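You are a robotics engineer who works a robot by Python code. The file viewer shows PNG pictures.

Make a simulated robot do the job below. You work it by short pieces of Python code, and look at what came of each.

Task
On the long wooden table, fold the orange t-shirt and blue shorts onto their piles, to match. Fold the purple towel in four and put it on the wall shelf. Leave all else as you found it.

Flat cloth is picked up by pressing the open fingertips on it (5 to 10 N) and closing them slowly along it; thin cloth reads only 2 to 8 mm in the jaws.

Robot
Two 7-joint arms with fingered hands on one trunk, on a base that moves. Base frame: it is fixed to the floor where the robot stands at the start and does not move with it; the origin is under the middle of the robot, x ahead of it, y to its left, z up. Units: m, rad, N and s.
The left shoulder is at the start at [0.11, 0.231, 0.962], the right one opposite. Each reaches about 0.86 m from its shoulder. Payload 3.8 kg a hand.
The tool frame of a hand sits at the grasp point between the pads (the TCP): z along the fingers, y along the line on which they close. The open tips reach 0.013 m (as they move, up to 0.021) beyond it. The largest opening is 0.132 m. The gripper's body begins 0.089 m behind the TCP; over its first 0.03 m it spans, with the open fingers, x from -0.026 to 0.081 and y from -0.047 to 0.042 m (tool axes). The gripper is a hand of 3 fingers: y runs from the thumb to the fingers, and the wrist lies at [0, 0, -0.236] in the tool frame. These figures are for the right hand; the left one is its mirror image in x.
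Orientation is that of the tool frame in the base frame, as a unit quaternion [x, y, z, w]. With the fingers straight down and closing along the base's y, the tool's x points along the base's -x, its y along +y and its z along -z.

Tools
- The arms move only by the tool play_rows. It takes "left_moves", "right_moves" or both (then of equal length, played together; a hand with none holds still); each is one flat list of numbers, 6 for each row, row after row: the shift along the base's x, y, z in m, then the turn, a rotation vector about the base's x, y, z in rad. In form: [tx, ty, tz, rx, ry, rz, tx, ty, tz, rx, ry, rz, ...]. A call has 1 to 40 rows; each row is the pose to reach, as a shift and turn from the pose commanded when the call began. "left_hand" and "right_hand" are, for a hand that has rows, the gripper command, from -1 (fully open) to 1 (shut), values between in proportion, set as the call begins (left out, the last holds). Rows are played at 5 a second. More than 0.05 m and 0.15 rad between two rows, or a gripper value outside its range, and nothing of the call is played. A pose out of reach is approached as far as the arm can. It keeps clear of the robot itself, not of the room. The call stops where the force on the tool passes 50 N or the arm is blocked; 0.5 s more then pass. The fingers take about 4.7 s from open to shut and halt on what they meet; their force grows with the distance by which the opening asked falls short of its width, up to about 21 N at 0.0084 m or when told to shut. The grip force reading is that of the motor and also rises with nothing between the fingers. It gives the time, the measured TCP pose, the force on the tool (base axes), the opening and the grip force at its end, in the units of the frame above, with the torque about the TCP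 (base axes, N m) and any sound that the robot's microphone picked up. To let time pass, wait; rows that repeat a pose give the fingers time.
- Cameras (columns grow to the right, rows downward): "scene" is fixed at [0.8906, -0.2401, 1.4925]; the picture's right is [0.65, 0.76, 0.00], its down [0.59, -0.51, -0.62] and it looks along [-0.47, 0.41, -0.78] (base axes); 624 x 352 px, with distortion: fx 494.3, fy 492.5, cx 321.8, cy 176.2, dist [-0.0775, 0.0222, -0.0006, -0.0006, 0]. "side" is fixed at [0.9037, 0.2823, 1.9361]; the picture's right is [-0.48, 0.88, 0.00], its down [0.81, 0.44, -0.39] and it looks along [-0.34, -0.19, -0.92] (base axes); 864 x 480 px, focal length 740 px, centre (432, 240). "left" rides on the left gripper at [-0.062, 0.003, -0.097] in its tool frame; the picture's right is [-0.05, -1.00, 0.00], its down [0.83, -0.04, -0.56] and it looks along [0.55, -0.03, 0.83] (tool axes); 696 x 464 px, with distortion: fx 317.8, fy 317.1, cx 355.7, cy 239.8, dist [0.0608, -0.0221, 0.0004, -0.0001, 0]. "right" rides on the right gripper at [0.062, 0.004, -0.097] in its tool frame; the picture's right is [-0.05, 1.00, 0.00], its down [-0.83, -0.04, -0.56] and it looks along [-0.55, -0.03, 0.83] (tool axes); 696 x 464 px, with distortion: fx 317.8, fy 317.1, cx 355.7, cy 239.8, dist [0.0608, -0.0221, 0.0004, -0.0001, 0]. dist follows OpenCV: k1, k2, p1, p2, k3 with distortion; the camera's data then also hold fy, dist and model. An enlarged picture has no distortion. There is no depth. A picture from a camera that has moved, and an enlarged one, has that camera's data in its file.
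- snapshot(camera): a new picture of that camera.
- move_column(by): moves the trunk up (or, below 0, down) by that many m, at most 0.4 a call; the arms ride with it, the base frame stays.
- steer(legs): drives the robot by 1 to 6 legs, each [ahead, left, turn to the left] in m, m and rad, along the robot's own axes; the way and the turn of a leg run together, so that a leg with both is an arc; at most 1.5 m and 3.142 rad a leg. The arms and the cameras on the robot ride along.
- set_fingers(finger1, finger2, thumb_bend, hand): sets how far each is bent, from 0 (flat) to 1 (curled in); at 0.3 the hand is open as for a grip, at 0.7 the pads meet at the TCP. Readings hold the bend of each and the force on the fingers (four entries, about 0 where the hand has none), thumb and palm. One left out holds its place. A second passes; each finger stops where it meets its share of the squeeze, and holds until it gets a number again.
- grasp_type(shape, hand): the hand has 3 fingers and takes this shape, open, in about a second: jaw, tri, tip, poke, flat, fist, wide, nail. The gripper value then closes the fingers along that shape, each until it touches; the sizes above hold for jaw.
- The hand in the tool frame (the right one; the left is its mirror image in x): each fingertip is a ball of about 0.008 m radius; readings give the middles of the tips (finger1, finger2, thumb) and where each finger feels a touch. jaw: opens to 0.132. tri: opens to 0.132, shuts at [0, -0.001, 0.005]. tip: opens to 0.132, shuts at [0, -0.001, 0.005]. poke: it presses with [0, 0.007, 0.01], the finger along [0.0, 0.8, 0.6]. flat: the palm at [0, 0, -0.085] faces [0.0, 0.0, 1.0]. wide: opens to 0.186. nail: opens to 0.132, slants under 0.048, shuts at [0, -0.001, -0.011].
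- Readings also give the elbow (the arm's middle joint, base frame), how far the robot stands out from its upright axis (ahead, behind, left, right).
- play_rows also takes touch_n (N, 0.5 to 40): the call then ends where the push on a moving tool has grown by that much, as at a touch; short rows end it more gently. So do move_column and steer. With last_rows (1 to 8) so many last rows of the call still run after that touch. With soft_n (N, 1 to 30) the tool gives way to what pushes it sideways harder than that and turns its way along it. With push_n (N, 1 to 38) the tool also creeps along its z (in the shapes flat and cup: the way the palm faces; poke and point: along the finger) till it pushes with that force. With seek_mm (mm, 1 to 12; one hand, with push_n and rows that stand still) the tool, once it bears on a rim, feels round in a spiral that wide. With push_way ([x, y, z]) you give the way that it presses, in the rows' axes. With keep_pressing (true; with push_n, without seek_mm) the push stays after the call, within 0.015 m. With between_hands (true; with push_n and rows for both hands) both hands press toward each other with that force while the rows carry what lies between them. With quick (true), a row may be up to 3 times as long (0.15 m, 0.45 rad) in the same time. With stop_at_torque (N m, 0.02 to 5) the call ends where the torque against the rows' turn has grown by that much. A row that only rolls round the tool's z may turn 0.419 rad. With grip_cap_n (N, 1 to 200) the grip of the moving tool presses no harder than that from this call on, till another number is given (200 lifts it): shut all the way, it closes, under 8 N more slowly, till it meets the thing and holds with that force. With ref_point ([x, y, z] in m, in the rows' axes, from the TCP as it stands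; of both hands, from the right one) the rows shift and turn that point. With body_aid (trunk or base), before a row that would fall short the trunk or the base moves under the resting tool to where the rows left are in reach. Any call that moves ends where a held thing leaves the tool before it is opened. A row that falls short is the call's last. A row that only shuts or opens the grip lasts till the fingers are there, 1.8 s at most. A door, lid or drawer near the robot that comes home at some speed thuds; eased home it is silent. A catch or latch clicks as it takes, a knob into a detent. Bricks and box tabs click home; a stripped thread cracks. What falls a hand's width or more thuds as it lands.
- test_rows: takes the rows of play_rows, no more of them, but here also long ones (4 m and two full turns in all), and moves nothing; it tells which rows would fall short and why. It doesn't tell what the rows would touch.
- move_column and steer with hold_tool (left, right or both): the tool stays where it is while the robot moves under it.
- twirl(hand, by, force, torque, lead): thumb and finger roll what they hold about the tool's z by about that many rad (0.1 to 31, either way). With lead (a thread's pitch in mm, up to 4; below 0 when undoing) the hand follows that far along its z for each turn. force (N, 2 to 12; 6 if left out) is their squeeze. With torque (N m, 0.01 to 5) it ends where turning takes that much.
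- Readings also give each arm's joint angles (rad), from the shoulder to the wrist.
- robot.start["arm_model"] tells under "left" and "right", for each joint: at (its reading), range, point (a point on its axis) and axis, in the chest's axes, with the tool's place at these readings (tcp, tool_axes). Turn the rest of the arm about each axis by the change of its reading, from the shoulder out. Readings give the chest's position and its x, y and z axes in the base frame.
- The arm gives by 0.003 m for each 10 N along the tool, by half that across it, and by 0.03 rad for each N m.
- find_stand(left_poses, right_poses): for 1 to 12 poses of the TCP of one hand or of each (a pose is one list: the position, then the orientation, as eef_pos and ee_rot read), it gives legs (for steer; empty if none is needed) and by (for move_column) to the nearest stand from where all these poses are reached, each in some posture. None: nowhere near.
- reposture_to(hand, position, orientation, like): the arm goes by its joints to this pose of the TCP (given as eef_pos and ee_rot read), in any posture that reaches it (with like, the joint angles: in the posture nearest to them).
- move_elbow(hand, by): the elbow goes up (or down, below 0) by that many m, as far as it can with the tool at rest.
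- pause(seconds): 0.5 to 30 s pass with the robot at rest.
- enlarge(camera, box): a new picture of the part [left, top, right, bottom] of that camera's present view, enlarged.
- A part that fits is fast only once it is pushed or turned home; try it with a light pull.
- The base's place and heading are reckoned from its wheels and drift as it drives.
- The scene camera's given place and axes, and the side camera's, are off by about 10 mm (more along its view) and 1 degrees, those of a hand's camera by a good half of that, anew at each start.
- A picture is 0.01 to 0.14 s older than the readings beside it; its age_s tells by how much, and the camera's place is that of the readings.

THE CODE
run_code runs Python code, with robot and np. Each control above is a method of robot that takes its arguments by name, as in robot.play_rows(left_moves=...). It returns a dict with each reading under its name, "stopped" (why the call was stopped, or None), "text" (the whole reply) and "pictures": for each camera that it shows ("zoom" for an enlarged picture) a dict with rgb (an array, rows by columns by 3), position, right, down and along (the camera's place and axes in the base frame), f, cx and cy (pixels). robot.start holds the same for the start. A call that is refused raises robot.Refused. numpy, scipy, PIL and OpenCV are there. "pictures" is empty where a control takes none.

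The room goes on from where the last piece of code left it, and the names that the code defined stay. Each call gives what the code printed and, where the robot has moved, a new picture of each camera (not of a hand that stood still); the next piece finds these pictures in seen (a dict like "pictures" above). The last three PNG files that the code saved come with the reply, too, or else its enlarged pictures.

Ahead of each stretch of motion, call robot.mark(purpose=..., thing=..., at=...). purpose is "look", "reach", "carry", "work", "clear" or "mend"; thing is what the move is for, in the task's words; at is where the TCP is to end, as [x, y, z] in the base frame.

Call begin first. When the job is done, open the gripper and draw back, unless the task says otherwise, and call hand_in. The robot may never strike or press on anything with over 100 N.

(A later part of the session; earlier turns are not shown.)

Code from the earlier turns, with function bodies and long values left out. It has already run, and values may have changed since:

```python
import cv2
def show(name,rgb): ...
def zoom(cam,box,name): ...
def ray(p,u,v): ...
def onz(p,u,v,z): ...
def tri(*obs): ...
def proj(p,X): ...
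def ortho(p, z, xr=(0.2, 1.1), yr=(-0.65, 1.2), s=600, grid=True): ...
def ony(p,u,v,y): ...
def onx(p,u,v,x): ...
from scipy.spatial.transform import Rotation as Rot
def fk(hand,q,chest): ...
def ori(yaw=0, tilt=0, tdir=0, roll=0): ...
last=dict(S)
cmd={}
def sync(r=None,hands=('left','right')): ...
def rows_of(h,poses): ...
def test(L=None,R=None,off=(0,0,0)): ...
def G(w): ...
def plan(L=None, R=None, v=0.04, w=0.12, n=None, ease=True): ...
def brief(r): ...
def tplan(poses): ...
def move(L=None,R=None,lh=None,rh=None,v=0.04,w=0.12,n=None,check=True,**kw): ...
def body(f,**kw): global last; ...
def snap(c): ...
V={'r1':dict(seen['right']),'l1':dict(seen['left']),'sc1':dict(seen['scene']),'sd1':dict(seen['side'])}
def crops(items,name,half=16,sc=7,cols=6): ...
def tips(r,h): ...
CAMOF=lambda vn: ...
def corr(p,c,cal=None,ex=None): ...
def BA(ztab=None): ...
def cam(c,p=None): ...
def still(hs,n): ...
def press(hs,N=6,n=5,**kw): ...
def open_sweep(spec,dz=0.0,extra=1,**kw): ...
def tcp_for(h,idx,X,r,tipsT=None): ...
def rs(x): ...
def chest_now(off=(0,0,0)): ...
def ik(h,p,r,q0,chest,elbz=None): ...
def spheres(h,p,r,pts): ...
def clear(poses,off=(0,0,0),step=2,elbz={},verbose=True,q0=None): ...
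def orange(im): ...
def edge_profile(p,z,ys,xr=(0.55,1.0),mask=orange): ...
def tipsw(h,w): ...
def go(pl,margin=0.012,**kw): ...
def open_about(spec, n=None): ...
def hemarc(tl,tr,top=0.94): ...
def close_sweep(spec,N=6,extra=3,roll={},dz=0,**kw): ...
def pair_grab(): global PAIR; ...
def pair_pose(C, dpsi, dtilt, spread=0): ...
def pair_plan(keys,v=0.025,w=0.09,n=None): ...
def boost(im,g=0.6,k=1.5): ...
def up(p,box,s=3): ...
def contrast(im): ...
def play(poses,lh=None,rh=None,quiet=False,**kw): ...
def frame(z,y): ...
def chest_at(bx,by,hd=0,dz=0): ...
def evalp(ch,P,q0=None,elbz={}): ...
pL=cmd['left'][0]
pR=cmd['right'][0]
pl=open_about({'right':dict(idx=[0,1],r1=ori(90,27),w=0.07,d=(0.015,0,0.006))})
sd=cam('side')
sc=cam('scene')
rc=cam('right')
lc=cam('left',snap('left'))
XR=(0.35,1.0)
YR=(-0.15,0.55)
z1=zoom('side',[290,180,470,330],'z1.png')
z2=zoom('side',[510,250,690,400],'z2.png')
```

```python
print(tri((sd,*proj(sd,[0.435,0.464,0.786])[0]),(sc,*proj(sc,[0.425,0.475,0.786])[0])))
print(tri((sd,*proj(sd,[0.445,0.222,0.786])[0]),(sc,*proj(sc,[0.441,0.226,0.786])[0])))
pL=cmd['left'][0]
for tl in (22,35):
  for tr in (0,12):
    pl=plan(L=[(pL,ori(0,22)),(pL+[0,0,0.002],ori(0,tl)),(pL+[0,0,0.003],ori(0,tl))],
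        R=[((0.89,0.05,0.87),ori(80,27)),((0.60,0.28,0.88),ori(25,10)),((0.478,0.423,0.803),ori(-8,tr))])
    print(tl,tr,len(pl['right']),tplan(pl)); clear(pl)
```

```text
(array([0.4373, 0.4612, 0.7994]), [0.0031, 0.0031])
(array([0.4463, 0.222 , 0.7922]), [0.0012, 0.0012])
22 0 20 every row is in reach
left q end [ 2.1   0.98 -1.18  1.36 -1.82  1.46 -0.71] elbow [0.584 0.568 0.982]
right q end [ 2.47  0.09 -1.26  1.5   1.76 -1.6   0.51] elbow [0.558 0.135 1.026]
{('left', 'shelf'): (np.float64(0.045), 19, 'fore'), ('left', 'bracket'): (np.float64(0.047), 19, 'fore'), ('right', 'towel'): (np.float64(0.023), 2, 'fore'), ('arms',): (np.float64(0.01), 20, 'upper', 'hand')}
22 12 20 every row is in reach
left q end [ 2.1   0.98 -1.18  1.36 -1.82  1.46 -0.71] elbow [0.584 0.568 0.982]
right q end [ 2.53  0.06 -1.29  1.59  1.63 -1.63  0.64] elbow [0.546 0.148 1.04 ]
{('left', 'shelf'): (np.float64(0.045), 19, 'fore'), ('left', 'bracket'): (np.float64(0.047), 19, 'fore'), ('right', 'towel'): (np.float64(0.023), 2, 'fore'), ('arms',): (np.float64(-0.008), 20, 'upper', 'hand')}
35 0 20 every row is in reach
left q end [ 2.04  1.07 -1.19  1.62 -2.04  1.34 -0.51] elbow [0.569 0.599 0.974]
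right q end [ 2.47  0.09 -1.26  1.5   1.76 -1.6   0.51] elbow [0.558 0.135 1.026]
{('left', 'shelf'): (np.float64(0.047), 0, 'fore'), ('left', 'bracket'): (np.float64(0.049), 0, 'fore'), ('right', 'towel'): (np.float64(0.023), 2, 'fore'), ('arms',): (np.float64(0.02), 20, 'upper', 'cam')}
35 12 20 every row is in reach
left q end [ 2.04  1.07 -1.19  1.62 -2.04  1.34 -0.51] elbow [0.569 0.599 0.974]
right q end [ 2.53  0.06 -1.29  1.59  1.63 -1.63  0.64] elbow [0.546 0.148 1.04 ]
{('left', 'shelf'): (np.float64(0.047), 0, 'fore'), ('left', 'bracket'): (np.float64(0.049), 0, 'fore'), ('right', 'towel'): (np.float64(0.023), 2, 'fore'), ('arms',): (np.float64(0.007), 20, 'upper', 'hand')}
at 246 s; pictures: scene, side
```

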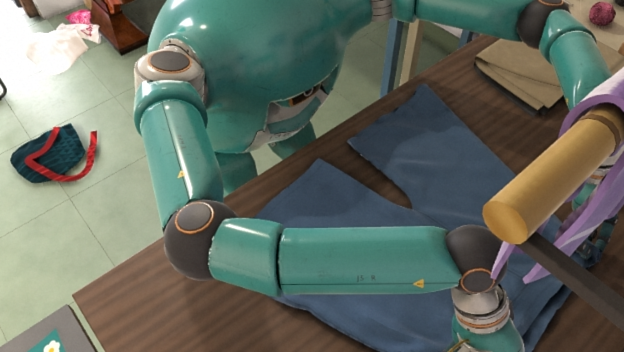

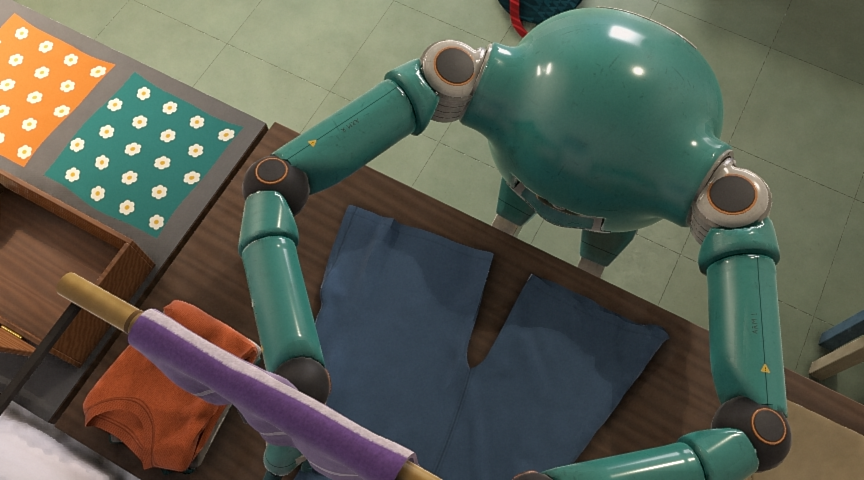

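```python
ch=chest_now()
for tl in (35,42):
  for x,tr in ((0.485,-5),(0.50,-5),(0.50,-10)):
    print(tl,x,tr); q=evalp(ch,{'left':(pL,ori(0,tl)),'right':((x,0.42,0.80),ori(-8,tr))},q0={'left':last['left_joint angles'],'right':[2.47,0.09,-1.26,1.5,1.76,-1.6,0.51]})
print('end of flip')
for dy in (-0.12,-0.16):
  for rl in (0,20):
    print(dy,rl); evalp(chest_now(np.array([0.015,dy,0])),{'left':((0.91,0.10,0.81),Rot.from_euler('x',rl,degrees=True)*ori(11,32,11)),'right':((0.53,-0.07,0.81),Rot.from_euler('x',35,degrees=True)*ori(19,0))},q0=q)
```

```text
35 0.485 -5
  left err 0.0 0.0 q [ 2.03  1.07 -1.18  1.62 -2.05  1.34 -0.51] elb [0.57 0.6  0.97] reach 0.471 {}
  right err 0.0 0.0 q [ 2.42  0.11 -1.25  1.45  1.8  -1.61  0.44] elb [0.56 0.13 1.01] reach 0.503 {}
  arms (0.024, 'upper', 'cam')
35 0.5 -5
  left err 0.0 0.0 q [ 2.03  1.07 -1.18  1.62 -2.05  1.34 -0.51] elb [0.57 0.6  0.97] reach 0.471 {}
  right err 0.0 0.0 q [ 2.41  0.12 -1.25  1.41  1.8  -1.61  0.4 ] elb [0.57 0.13 1.01] reach 0.51 {}
  arms (0.03, 'upper', 'cam')
35 0.5 -10
  left err 0.0 0.0 q [ 2.03  1.07 -1.18  1.62 -2.05  1.34 -0.51] elb [0.57 0.6  0.97] reach 0.471 {}
  right err 0.0 0.0 q [ 2.38  0.12 -1.23  1.36  1.84 -1.63  0.34] elb [0.57 0.12 1.  ] reach 0.519 {}
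  arms (0.032, 'upper', 'cam')
42 0.485 -5
  left err 0.0 0.0 q [ 1.98  1.1  -1.17  1.73 -2.21  1.3  -0.41] elb [0.56 0.61 0.96] reach 0.448 {}
  right err 0.0 0.0 q [ 2.42  0.11 -1.25  1.45  1.8  -1.61  0.44] elb [0.56 0.13 1.01] reach 0.503 {}
  arms (0.027, 'upper', 'cam')
42 0.5 -5
  left err 0.0 0.0 q [ 1.98  1.1  -1.17  1.73 -2.21  1.3  -0.41] elb [0.56 0.61 0.96] reach 0.448 {}
  right err 0.0 0.0 q [ 2.41  0.12 -1.25  1.41  1.8  -1.61  0.4 ] elb [0.57 0.13 1.01] reach 0.51 {}
  arms (0.033, 'upper', 'cam')
42 0.5 -10
  left err 0.0 0.0 q [ 1.98  1.1  -1.17  1.73 -2.21  1.3  -0.41] elb [0.56 0.61 0.96] reach 0.448 {}
  right err 0.0 0.0 q [ 2.38  0.12 -1.23  1.36  1.84 -1.63  0.34] elb [0.57 0.12 1.  ] reach 0.519 {}
  arms (0.035, 'upper', 'cam')
end of flip
-0.12 0
  left err 0.0 0.0 q [ 2.17  0.59 -1.2   1.2  -2.12  1.53 -0.31] elb [0.63 0.32 0.97] reach 0.546 {}
  right err 0.0 0.0 q [ 1.06  0.83  0.27  2.49  1.83 -1.99 -0.48] elb [ 0.46 -0.35  0.75] reach 0.255 {}
  arms (0.266, 'fore', 'hand')
-0.12 20
  left err 0.0 0.0 q [ 2.25  0.39 -1.33  0.96 -2.22  1.69 -0.46] elb [0.62 0.26 0.98] reach 0.577 {}
  right err 0.0 0.0 q [ 1.06  0.83  0.27  2.49  1.83 -1.99 -0.48] elb [ 0.46 -0.35  0.75] reach 0.255 {}
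  arms (0.221, 'fore', 'hand')
-0.16 0
  left err 0.0 0.0 q [ 2.14  0.7  -1.19  1.3  -2.1   1.53 -0.32] elb [0.62 0.32 0.97] reach 0.529 {}
  right err 0.004 0.01 q [ 1.16  1.03  0.    2.49  1.8  -1.69 -0.44] elb [ 0.48 -0.42  0.8 ] reach 0.248 {}
  arms (0.266, 'fore', 'hand')
-0.16 20
  left err 0.0 0.0 q [ 2.22  0.52 -1.33  1.12 -2.21  1.7  -0.44] elb [0.62 0.26 0.98] reach 0.556 {}
  right err 0.004 0.01 q [ 1.16  1.03  0.    2.49  1.8  -1.69 -0.44] elb [ 0.48 -0.42  0.8 ] reach 0.248 {}
  arms (0.222, 'fore', 'hand')
at 246 s; pictures: none, as the robot has not moved
```

```python
robot.mark(purpose='reach',thing='blue shorts',at=[0.492,0.42,0.803])
pl=plan(L=[(pL,ori(0,22)),(pL+[0,0,0.003],ori(0,35)),(pL+[0,0,0.004],ori(0,35))],
        R=[((0.875,0.052,0.858),ori(82,27)),((0.60,0.28,0.875),ori(25,8)),((0.492,0.415,0.828),ori(-8,-5))])
r=go(pl,rh=G(0.05))
rc=cam('right'); sd=cam('side')
im=boost(ortho(rc,0.788,(0.40,0.62),(0.30,0.54),3000))
for t in tips(last,'right'): cv2.circle(im,(int((0.54-t[1])*3000),int((0.62-t[0])*3000)),24,(255,0,0),1)
show('o1.png',im); print(tips(last,'right'))
```

```text
{('left', 'shelf'): (np.float64(0.047), 0, 'fore'), ('left', 'bracket'): (np.float64(0.049), 0, 'fore'), ('right', 'towel'): (np.float64(0.04), 2, 'fore'), ('arms',): (np.float64(0.02), 19, 'upper', 'cam')}
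t 250.6 stopped: None
  left pos [0.8849, 0.3627, 0.809] F [-0.6, -0.7, -0.4] w 0.0032 ff 20.0 [0.0, 0.0, 0.0, 0.0, 0.1, 0.0] q [2.042, 1.073, -1.196, 1.614, -2.037, 1.34, -0.515] elb [0.5689, 0.599, 0.9761]
  right pos [0.4912, 0.4145, 0.8286] F [0.2, 0.4, -0.5] w 0.0497 ff 0.1 [0.0, 0.0, 0.0, 0.0, 0.1, 0.1] q [2.508, 0.155, -1.274, 1.44, 1.901, -1.587, 0.407] elb [0.5611, 0.12, 1.0461]
[[0.4834364  0.44936702 0.8245667 ]
 [0.50729058 0.44516056 0.82125402]
 [0.48592377 0.38083694 0.82379795]]
at 251 s; pictures: scene, right, left, side, o1.png
```

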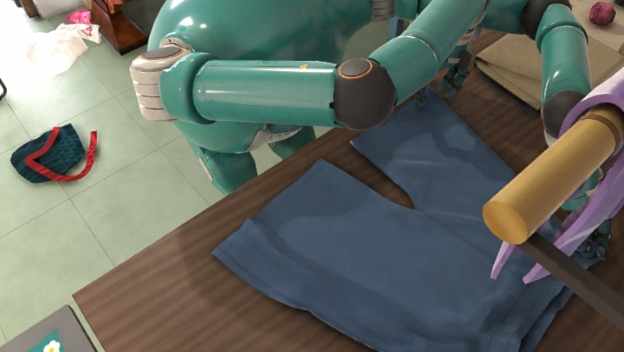

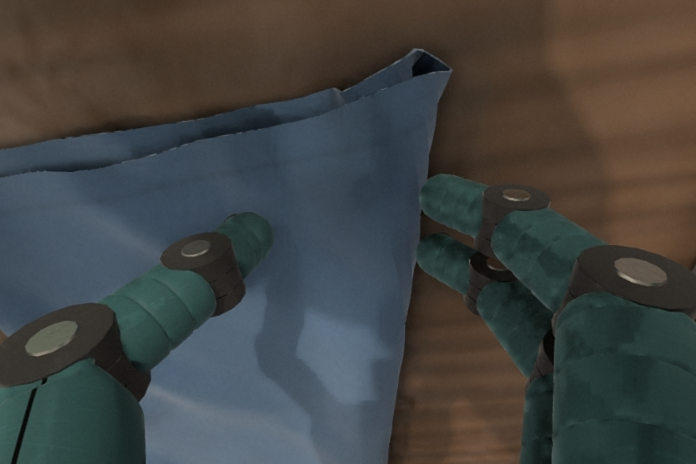

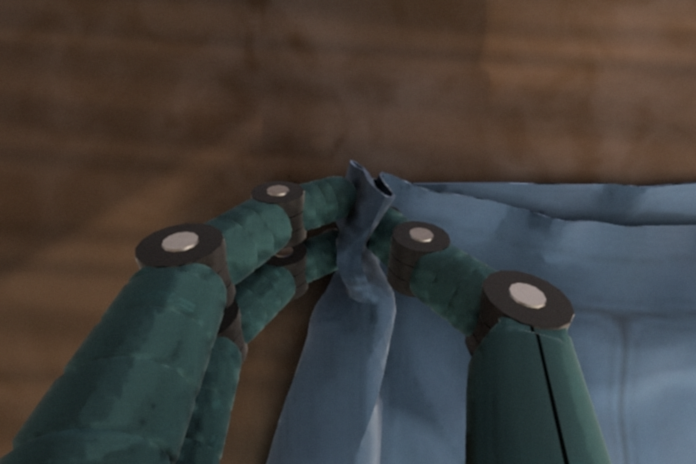

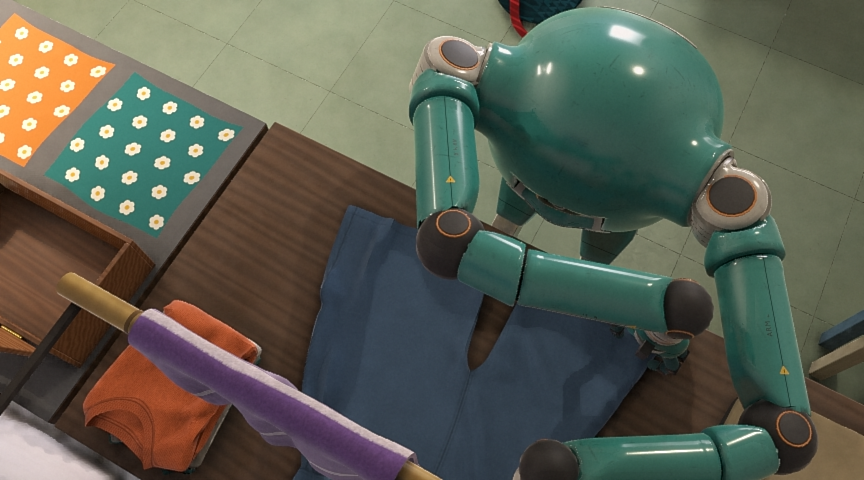

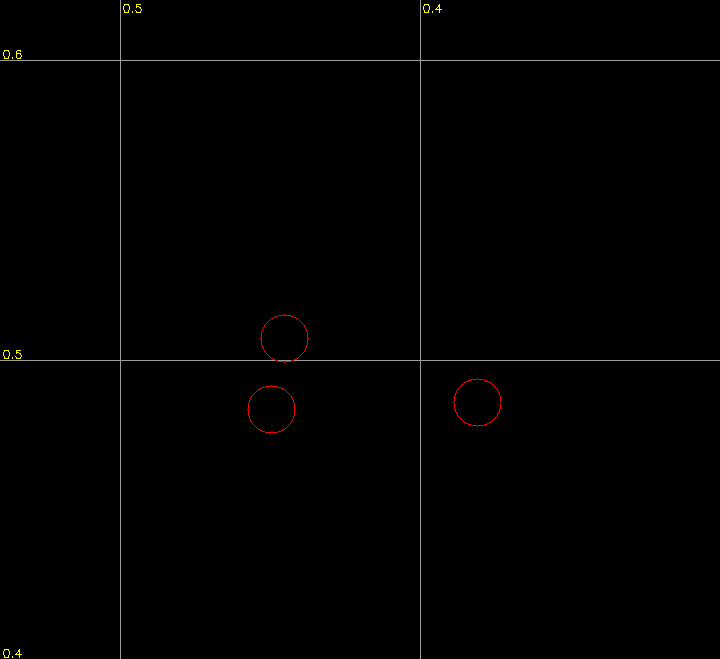

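```python
def overlay(h,pic,z,xr,yr,s=3000,pts=()):
    im=np.ascontiguousarray(boost(ortho(pic,z,xr,yr,s)).astype(np.uint8))
    for t in list(tips(last,h))+list(pts): cv2.circle(im,(int((yr[1]-t[1])*s),int((xr[1]-t[0])*s)),int(0.008*s),(255,0,0),1)
    return im
rc=cam('right'); sd=cam('side'); sc=cam('scene')
show('o1.png',np.hstack([overlay('right',rc,0.79,(0.40,0.62),(0.30,0.54)),overlay('right',sd,0.79,(0.40,0.62),(0.30,0.54))]))
show('o2.png',np.hstack([boost(ortho(sd,0.786,XR,YR,1000)),boost(ortho(sc,0.786,XR,YR,1000))]))
V['flat_sd']=sd; V['flat_sc']=sc
```

```text
at 251 s; pictures: o1.png, o2.png
```

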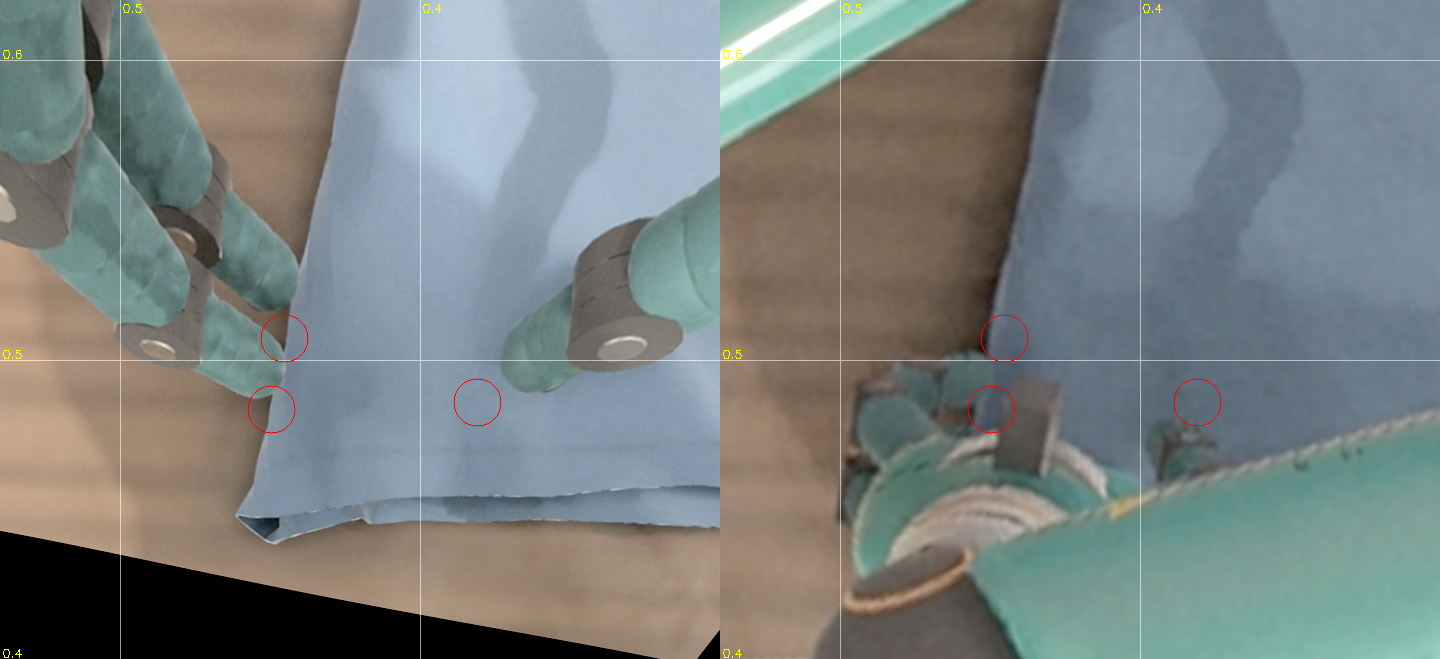

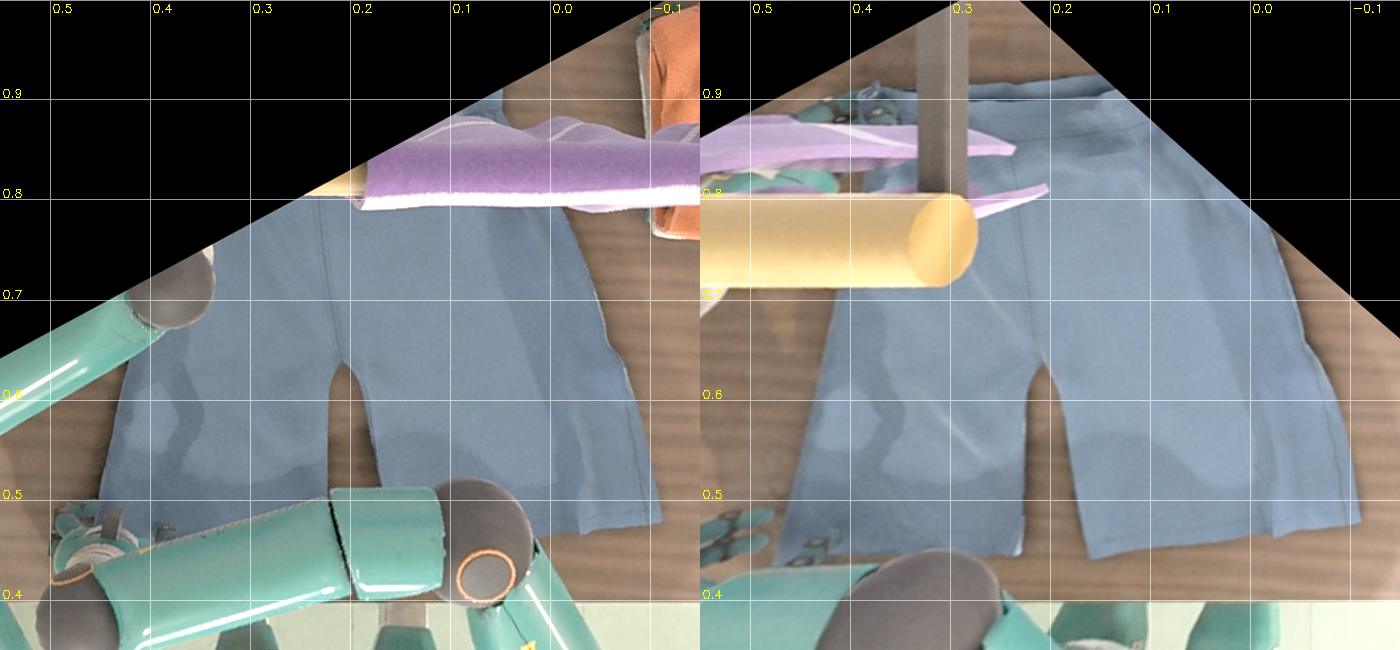

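```python
p=cmd['right'][0]
r=go(plan(R=[((p[0]-0.003,p[1]+0.001,0.804),ori(-8,-2,roll=-1.5))],v=0.012),margin=0.01)
r=press(['right'],6.5,5)
print(tips(last,'right').round(4))
robot.mark(purpose='work',thing='blue shorts',at=[0.487,0.39,0.797])
r=close_sweep({'right':(0.05,-1)},N=6.5,grip_cap_n=20)
print(tips(last,'right').round(4))
```

```text
{}
t 251.6 stopped: None
  left pos [0.8848, 0.3628, 0.8094] F [-0.6, -0.5, -0.5] w 0.0032 ff 20.3 [0.0, 0.1, 0.0, 0.0, 0.1, 0.0] q [2.044, 1.073, -1.196, 1.614, -2.037, 1.34, -0.515] elb [0.5689, 0.599, 0.9761]
  right pos [0.4888, 0.4155, 0.8048] F [0.2, 0.5, 0.1] w 0.0497 ff 0.1 [0.0, 0.0, 0.0, 0.0, 0.0, 0.0] q [2.485, 0.157, -1.309, 1.518, 1.824, -1.525, 0.464] elb [0.5639, 0.1188, 1.0379]
t 252.8 stopped: None
  left pos [0.8847, 0.3626, 0.8094] F [-0.5, -0.4, -0.6] w 0.0032 ff 20.1 [0.0, 0.0, 0.1, 0.0, 0.0, 0.1] q [2.042, 1.073, -1.196, 1.614, -2.037, 1.339, -0.515] elb [0.5689, 0.599, 0.9761]
  right pos [0.4882, 0.416, 0.8001] F [0.8, 0.1, 7.0] w 0.05 ff 0.0 [0.0, 0.0, 0.0, 0.0, 0.0, 0.1] q [2.478, 0.15, -1.314, 1.513, 1.82, -1.525, 0.464] elb [0.5639, 0.1211, 1.035]
[[0.4807 0.451  0.7963]
 [0.505  0.447  0.7945]
 [0.4829 0.3819 0.7951]]
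t 255.6 stopped: None
  left pos [0.8846, 0.3627, 0.8095] F [-1.1, -0.3, -0.4] w 0.0032 ff 20.0 [0.0, 0.0, 0.1, 0.1, 0.0, 0.0] q [2.044, 1.073, -1.196, 1.614, -2.037, 1.34, -0.515] elb [0.5689, 0.599, 0.9761]
  right pos [0.4849, 0.3915, 0.8] F [1.0, 1.1, 4.9] w 0.0007 ff 20.3 [0.0, 0.0, 0.0, 0.0, 0.0, 0.1] q [2.459, 0.223, -1.309, 1.637, 1.813, -1.517, 0.515] elb [0.5741, 0.0981, 1.0361]
[[0.474  0.3992 0.7949]
 [0.4982 0.3981 0.7949]
 [0.4831 0.3803 0.7957]]
at 256 s; pictures: scene, right, side
```

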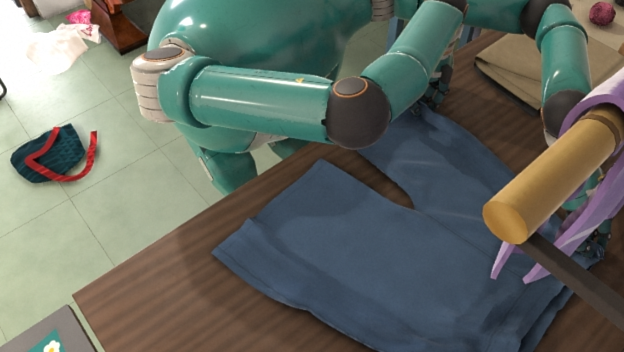

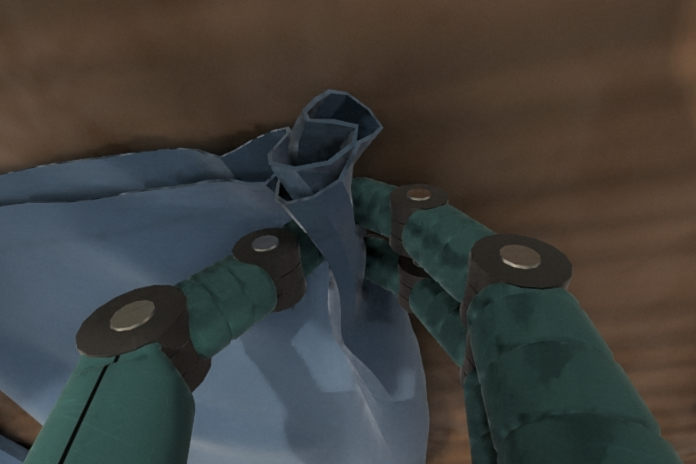

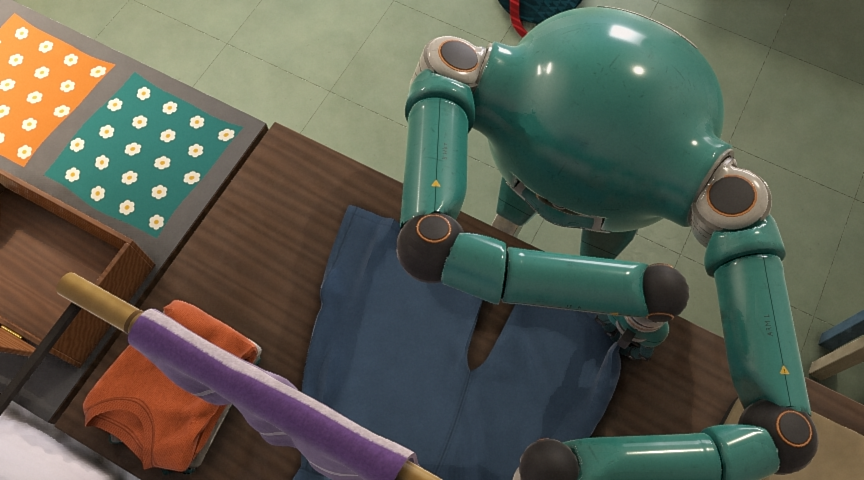

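```python
aH=np.radians(5.6); U=np.array([np.cos(aH),np.sin(aH),0]); Nn=np.array([-np.sin(aH),np.cos(aH),0])
C0={'right':np.array([0.635,0.205,0]),'left':np.array([0.635,0.214,0])}
AL={h:(cmd[h][0]-C0[h])@U for h in cmd}; AC={h:(cmd[h][0]-C0[h])@Nn for h in cmd}; print(AL,AC)
def fp(h,ac,z): return C0[h]+U*AL[h]+Nn*ac+[0,0,z]
def rl(a): return Rot.from_rotvec(U*np.radians(a))
pl=plan(L=[(fp('left',0.117,0.838),rl(2)*ori(1,42)),(fp('left',0.092,0.872),rl(5)*ori(2,48)),(fp('left',0.055,0.897),rl(8)*ori(3,50))],
        R=[(fp('right',0.187,0.858),rl(8)*ori(-6,-4)),(fp('right',0.135,0.935),rl(18)*ori(-2,-4)),(fp('right',0.055,0.98),rl(27)*ori(3,-4))],v=0.022)
print(len(pl['left']),tplan(pl)); b=clear(pl,step=1)
P={h:[(pl[h][-1][0]+d*Nn,pl[h][-1][1]) for d in (-0.11,)] for h in pl}
b=clear(P,off=-0.11*Nn)
```

```text
{'left': np.float64(0.263596478829686), 'right': np.float64(-0.1311844219321915)} {'left': np.float64(0.12336626908758681), 'right': np.float64(0.20025710335045988)}
14 every row is in reach
left q end [ 2.21  0.91 -1.23  1.64 -2.27  1.49 -0.36] elbow [0.59  0.543 1.008]
right q end [ 2.32  0.88 -0.77  2.06  2.09 -1.52  0.23] elbow [ 0.581 -0.119  1.051]
{('arms',): (np.float64(0.049), 1, 'upper', 'cam')}
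left q end [ 2.21  0.92 -1.24  1.64 -2.26  1.49 -0.36] elbow [0.6   0.433 1.009]
right q end [ 2.3   0.86 -0.74  2.05  2.07 -1.55  0.24] elbow [ 0.595 -0.224  1.044]
{}
at 256 s; pictures: scene, side
```

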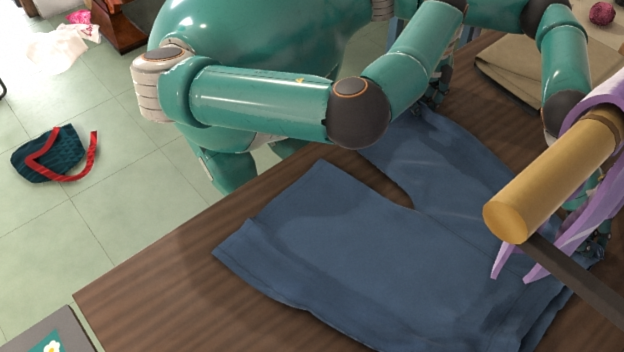

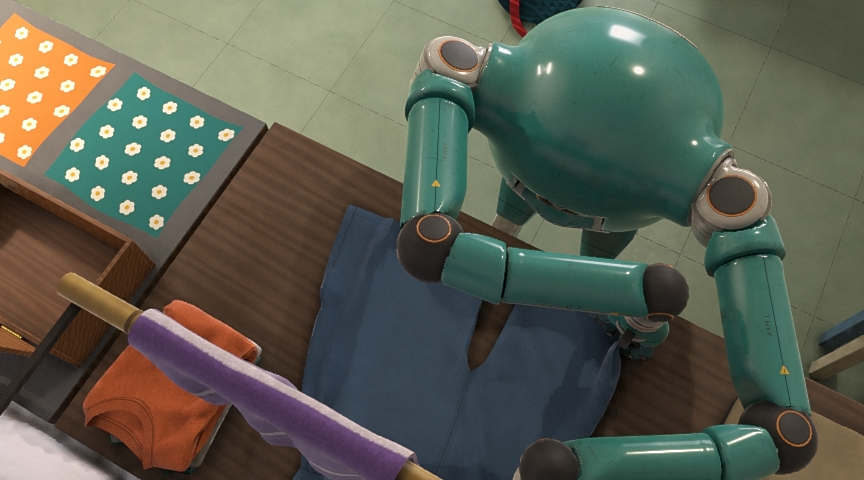

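```python
robot.mark(purpose='work',thing='blue shorts',at=list(fp('right',0.055,0.98).round(3)))
r=go(pl)
```

```text
{('arms',): (np.float64(0.049), 1, 'upper', 'cam')}
t 258.9 stopped: None
  left pos [0.8911, 0.2947, 0.8983] F [-1.4, -0.4, -0.4] w 0.0032 ff 19.9 [0.0, 0.1, 0.0, 0.0, 0.0, 0.1] q [2.208, 0.915, -1.222, 1.639, -2.26, 1.501, -0.375] elb [0.59, 0.5431, 1.0068]
  right pos [0.4988, 0.2461, 0.9776] F [1.4, 0.5, -1.4] w 0.0014 ff 19.6 [0.0, 0.0, 0.1, 0.0, 0.1, 0.0] q [2.309, 0.874, -0.763, 2.061, 2.084, -1.527, 0.236] elb [0.5821, -0.118, 1.047]
at 259 s; pictures: scene, right, left, side
```

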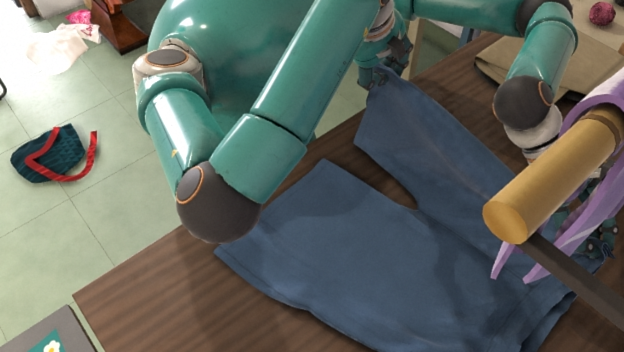

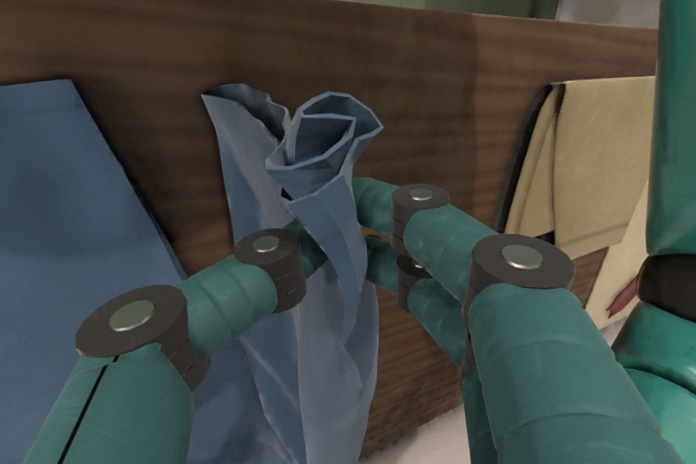

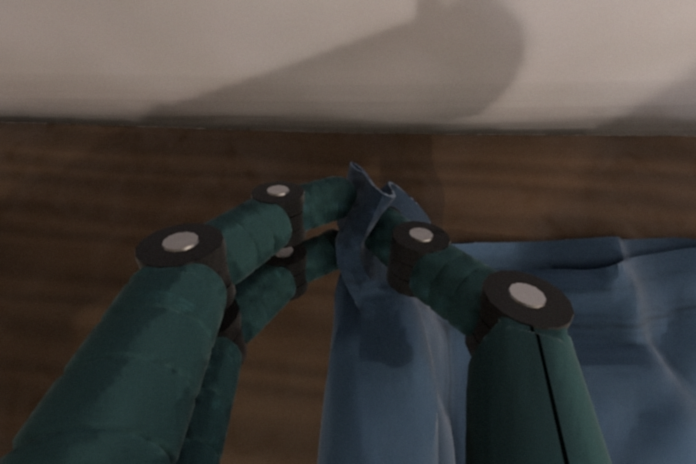

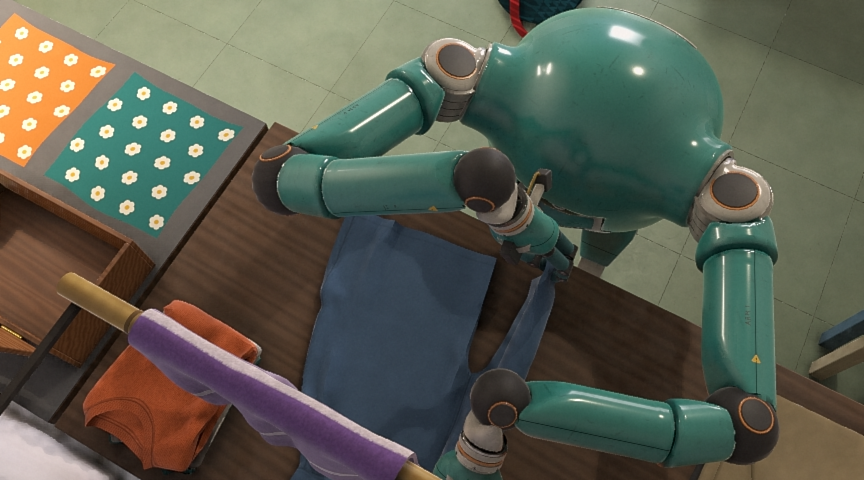

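```python
robot.mark(purpose='work',thing='blue shorts',at=list(fp('right',-0.185,0.83).round(3)))
r=body(robot.steer,legs=[[0.011,-0.11,0.0]])
AL['right']+=0.003
pl=plan(L=[(fp('left',-0.085,0.876),rl(14)*ori(8,46,6)),(fp('left',-0.102,0.848),rl(18)*ori(10,42,8)),(fp('left',-0.110,0.826),rl(20)*ori(11,38,10))],
        R=[(fp('right',-0.125,0.94),rl(30)*ori(10,-7)),(fp('right',-0.168,0.88),rl(31)*ori(15,-9)),(fp('right',-0.183,0.83),rl(32)*ori(18,-10))],v=0.02)
r=go(pl)
```

```text
t 261.1 stopped: None
  left pos [0.9013, 0.1838, 0.8982] F [-1.0, -0.3, -0.5] w 0.0032 ff 19.8 [0.0, 0.0, 0.0, 0.0, 0.0, 0.1] q [2.208, 0.913, -1.222, 1.637, -2.26, 1.501, -0.375] elb [0.6, 0.431, 1.007]
  right pos [0.5089, 0.1361, 0.977] F [1.6, 0.5, -1.8] w 0.0014 ff 19.8 [0.0, 0.1, 0.0, 0.1, 0.0, 0.0] q [2.309, 0.873, -0.764, 2.059, 2.082, -1.527, 0.236] elb [0.5919, -0.2289, 1.0463]
  base [0.1846, 0.0961, -0.012] chest [0.2476, 0.0964, 0.9545] [[0.8153, -0.0053, -0.579], [0.0062, 1.0, -0.0004], [0.579, -0.0032, 0.8153]] travel [-0.249, 0.232] out [0.74, 0.3, 0.4, 0.39]
{}
t 264.6 stopped: None
  left pos [0.9074, 0.1289, 0.8264] F [0.3, 0.0, -0.6] w 0.0029 ff 19.6 [0.0, 0.1, 0.1, 0.0, 0.1, 0.0] q [2.253, 0.497, -1.358, 1.134, -2.243, 1.679, -0.415] elb [0.618, 0.298, 0.9881]
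  right pos [0.5259, 0.0097, 0.8295] F [0.3, 0.5, -0.9] w 0.0014 ff 20.2 [0.0, 0.1, 0.0, 0.0, 0.0, 0.0] q [1.567, 1.267, -0.527, 2.33, 2.046, -1.419, -0.492] elb [0.5058, -0.381, 0.915]
at 265 s; pictures: scene, right, left, side
```

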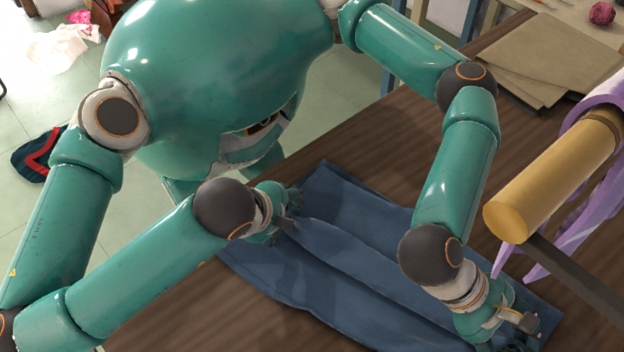

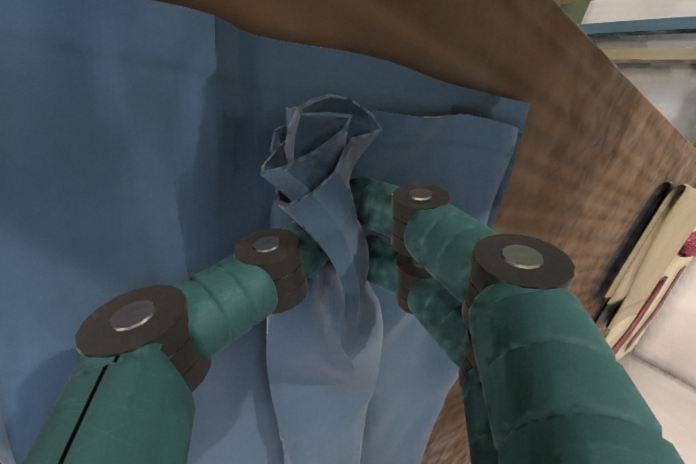

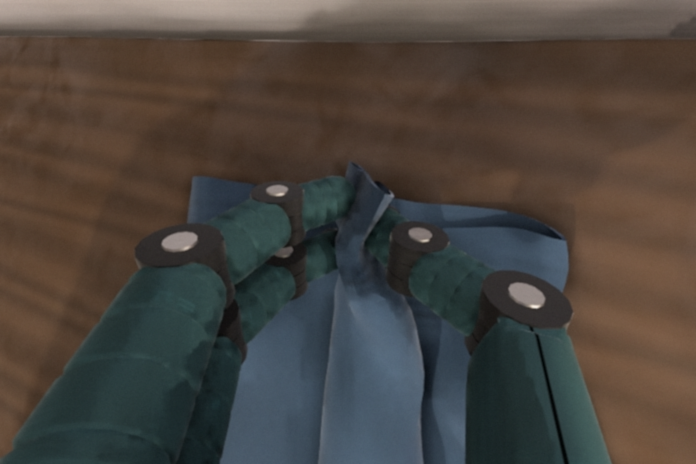

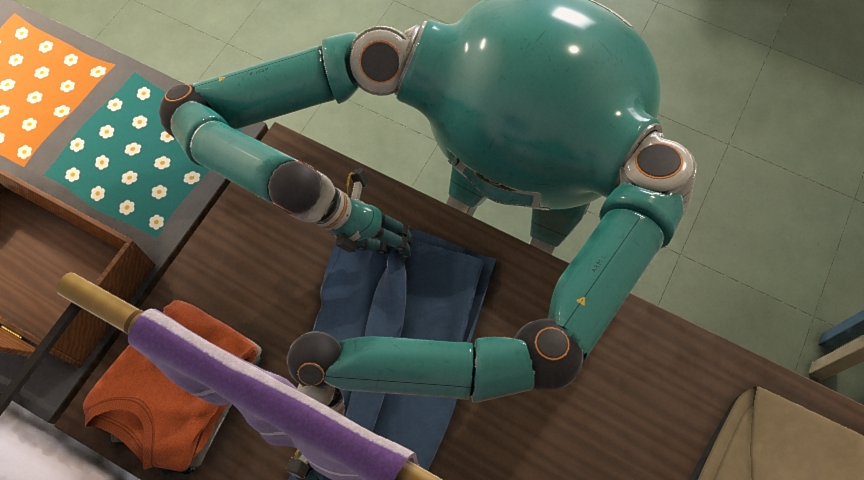

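```python
sd=cam('side'); sc=cam('scene'); rc=cam('right'); lc=cam('left')
XR=(0.40,1.0);YR=(-0.15,0.33)
show('o1.png',np.hstack([boost(ortho(p,0.795,XR,YR,1000)) for p in (sd,sc,rc,lc)]))
z=zoom('scene',[260,150,580,352],'z2.png'); show('z2.png',boost(z['rgb']))
z=zoom('right',[220,60,460,400],'z1.png'); show('z1.png',boost(z['rgb']))
```

```text
at 265 s; pictures: o1.png, z2.png, z1.png
```

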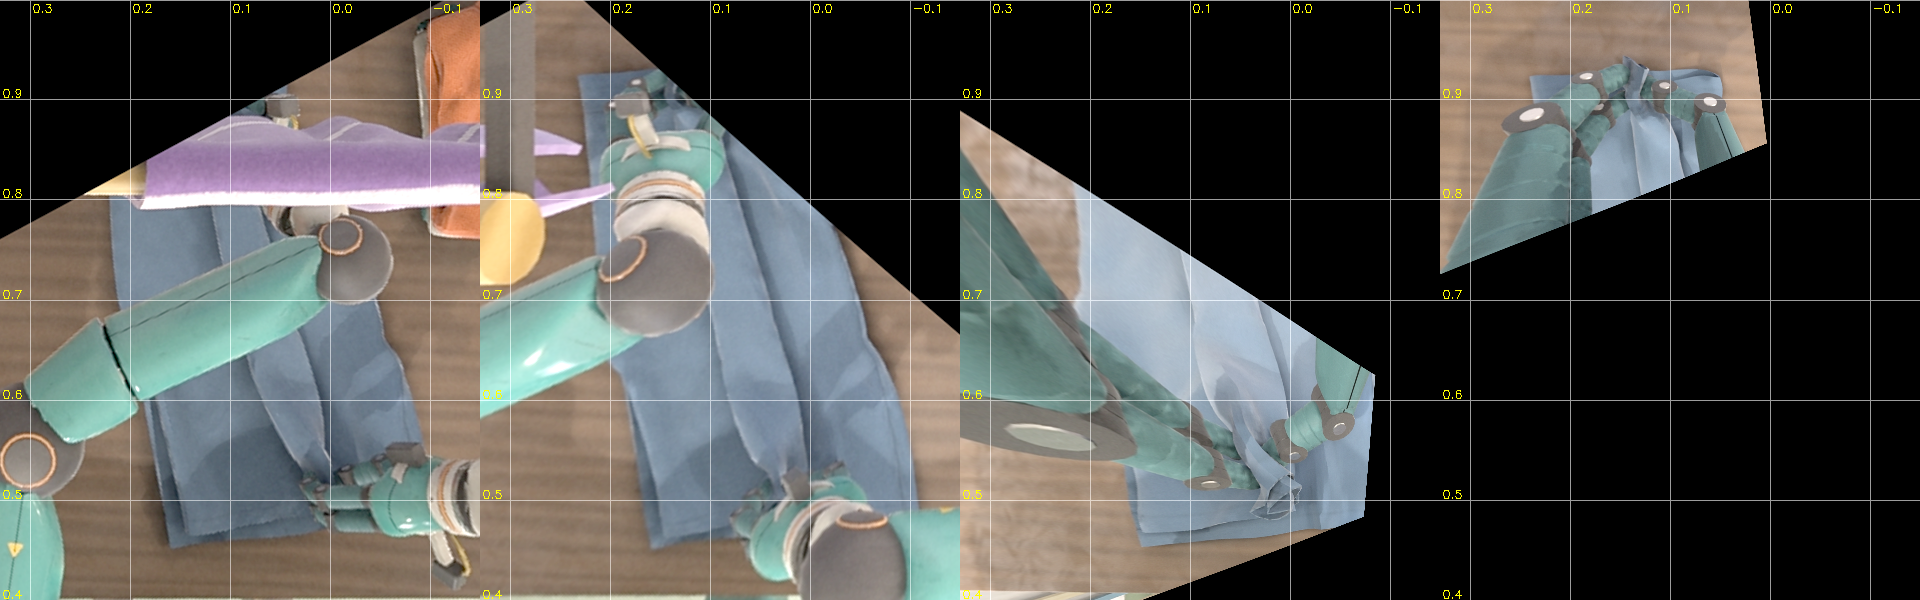

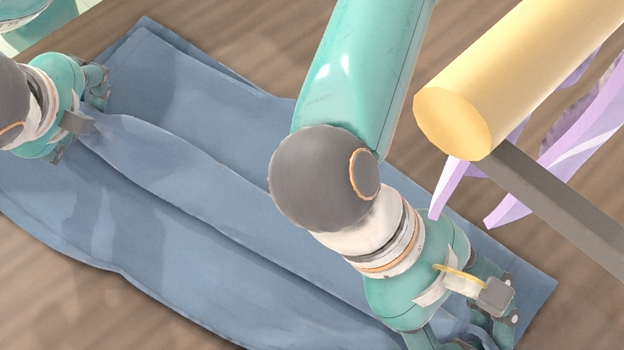

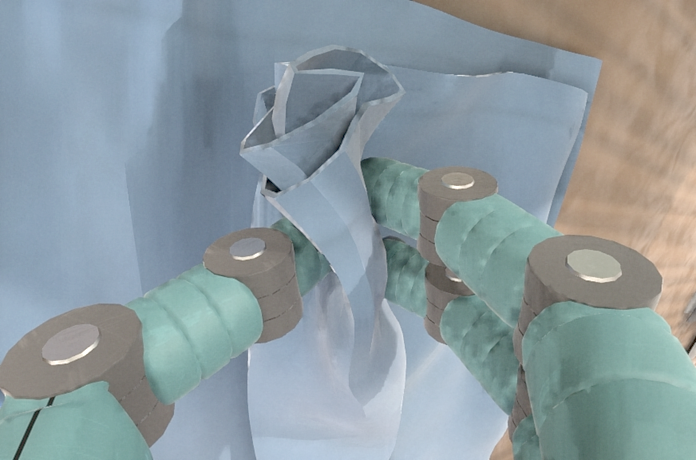

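```python
robot.mark(purpose='clear',thing='blue shorts',at=[0.525,0.005,0.83])
pR=cmd['right'][0]; pL=cmd['left'][0]
pl=plan(L=[(pL+[0,-0.004,0.002],rl(-12)*ori(11,25,11))],R=[(pR+[0,-0.002,0.0],rl(-12)*ori(18,-3))],n=17)
r=go(pl,lh=G(0.09),rh=G(0.09))
print(tips(last,'left').round(3),tips(last,'right').round(3))
```

```text
{('left', 'towel'): (np.float64(0.051), 16, 'fore')}
t 268.4 stopped: None
  left pos [0.9078, 0.1249, 0.8284] F [0.2, -0.2, -0.3] w 0.0893 ff 0.1 [0.0, 0.1, 0.0, 0.0, 0.1, 0.1] q [2.121, 0.693, -1.051, 1.199, -1.963, 1.471, -0.387] elb [0.618, 0.371, 0.969]
  right pos [0.5252, 0.0076, 0.8297] F [0.5, 0.3, -0.3] w 0.09 ff 0.0 [0.0, 0.0, 0.0, 0.1, 0.1, 0.1] q [2.332, 0.918, -1.213, 2.244, 1.99, -1.782, -0.012] elb [0.59, -0.237, 1.045]
[[0.911 0.178 0.818]
 [0.89  0.172 0.809]
 [0.92  0.072 0.836]] [[ 0.498  0.053  0.816]
 [ 0.52   0.06   0.813]
 [ 0.543 -0.044  0.836]]
at 268 s; pictures: scene, right, left, side
```

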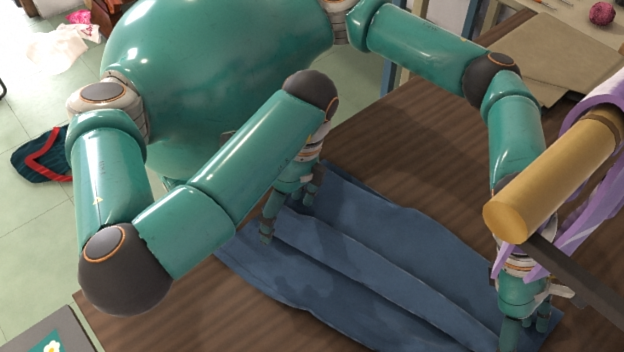

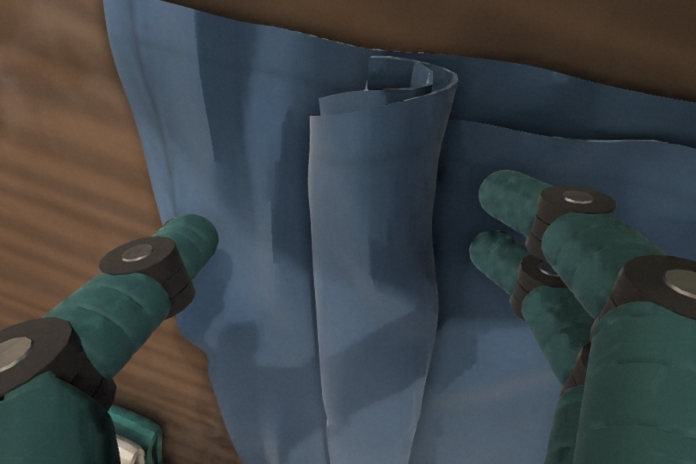

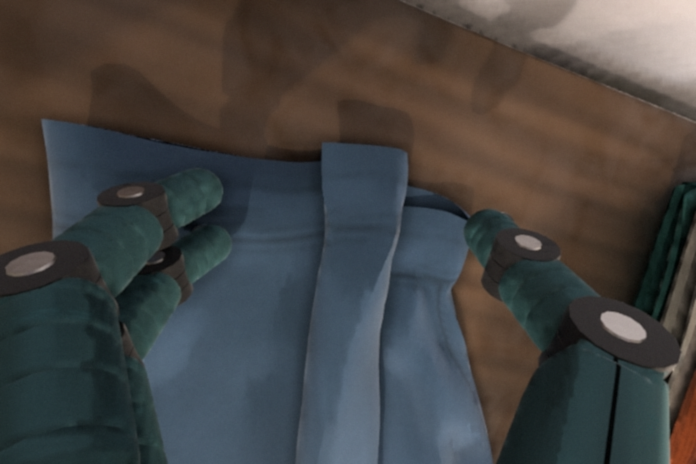

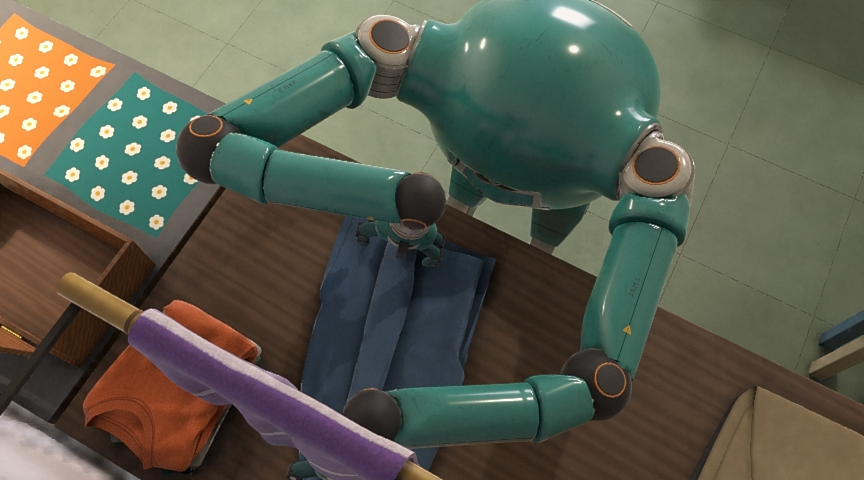

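```python
sd=cam('side'); sc=cam('scene'); rc=cam('right'); lc=cam('left')
show('o1.png',np.hstack([overlay('right',rc,0.80,(0.42,0.66),(-0.13,0.17),2000),overlay('left',lc,0.80,(0.74,0.98),(0.0,0.30),2000),overlay('right',sc,0.80,(0.42,0.66),(-0.13,0.17),2000)]))
z=zoom('scene',[230,150,390,270],'z2.png'); show('z2.png',boost(z['rgb']))
z=zoom('right',[280,30,500,190],'z1.png'); show('z1.png',boost(z['rgb']))
```

```text
at 268 s; pictures: o1.png, z2.png, z1.png
```

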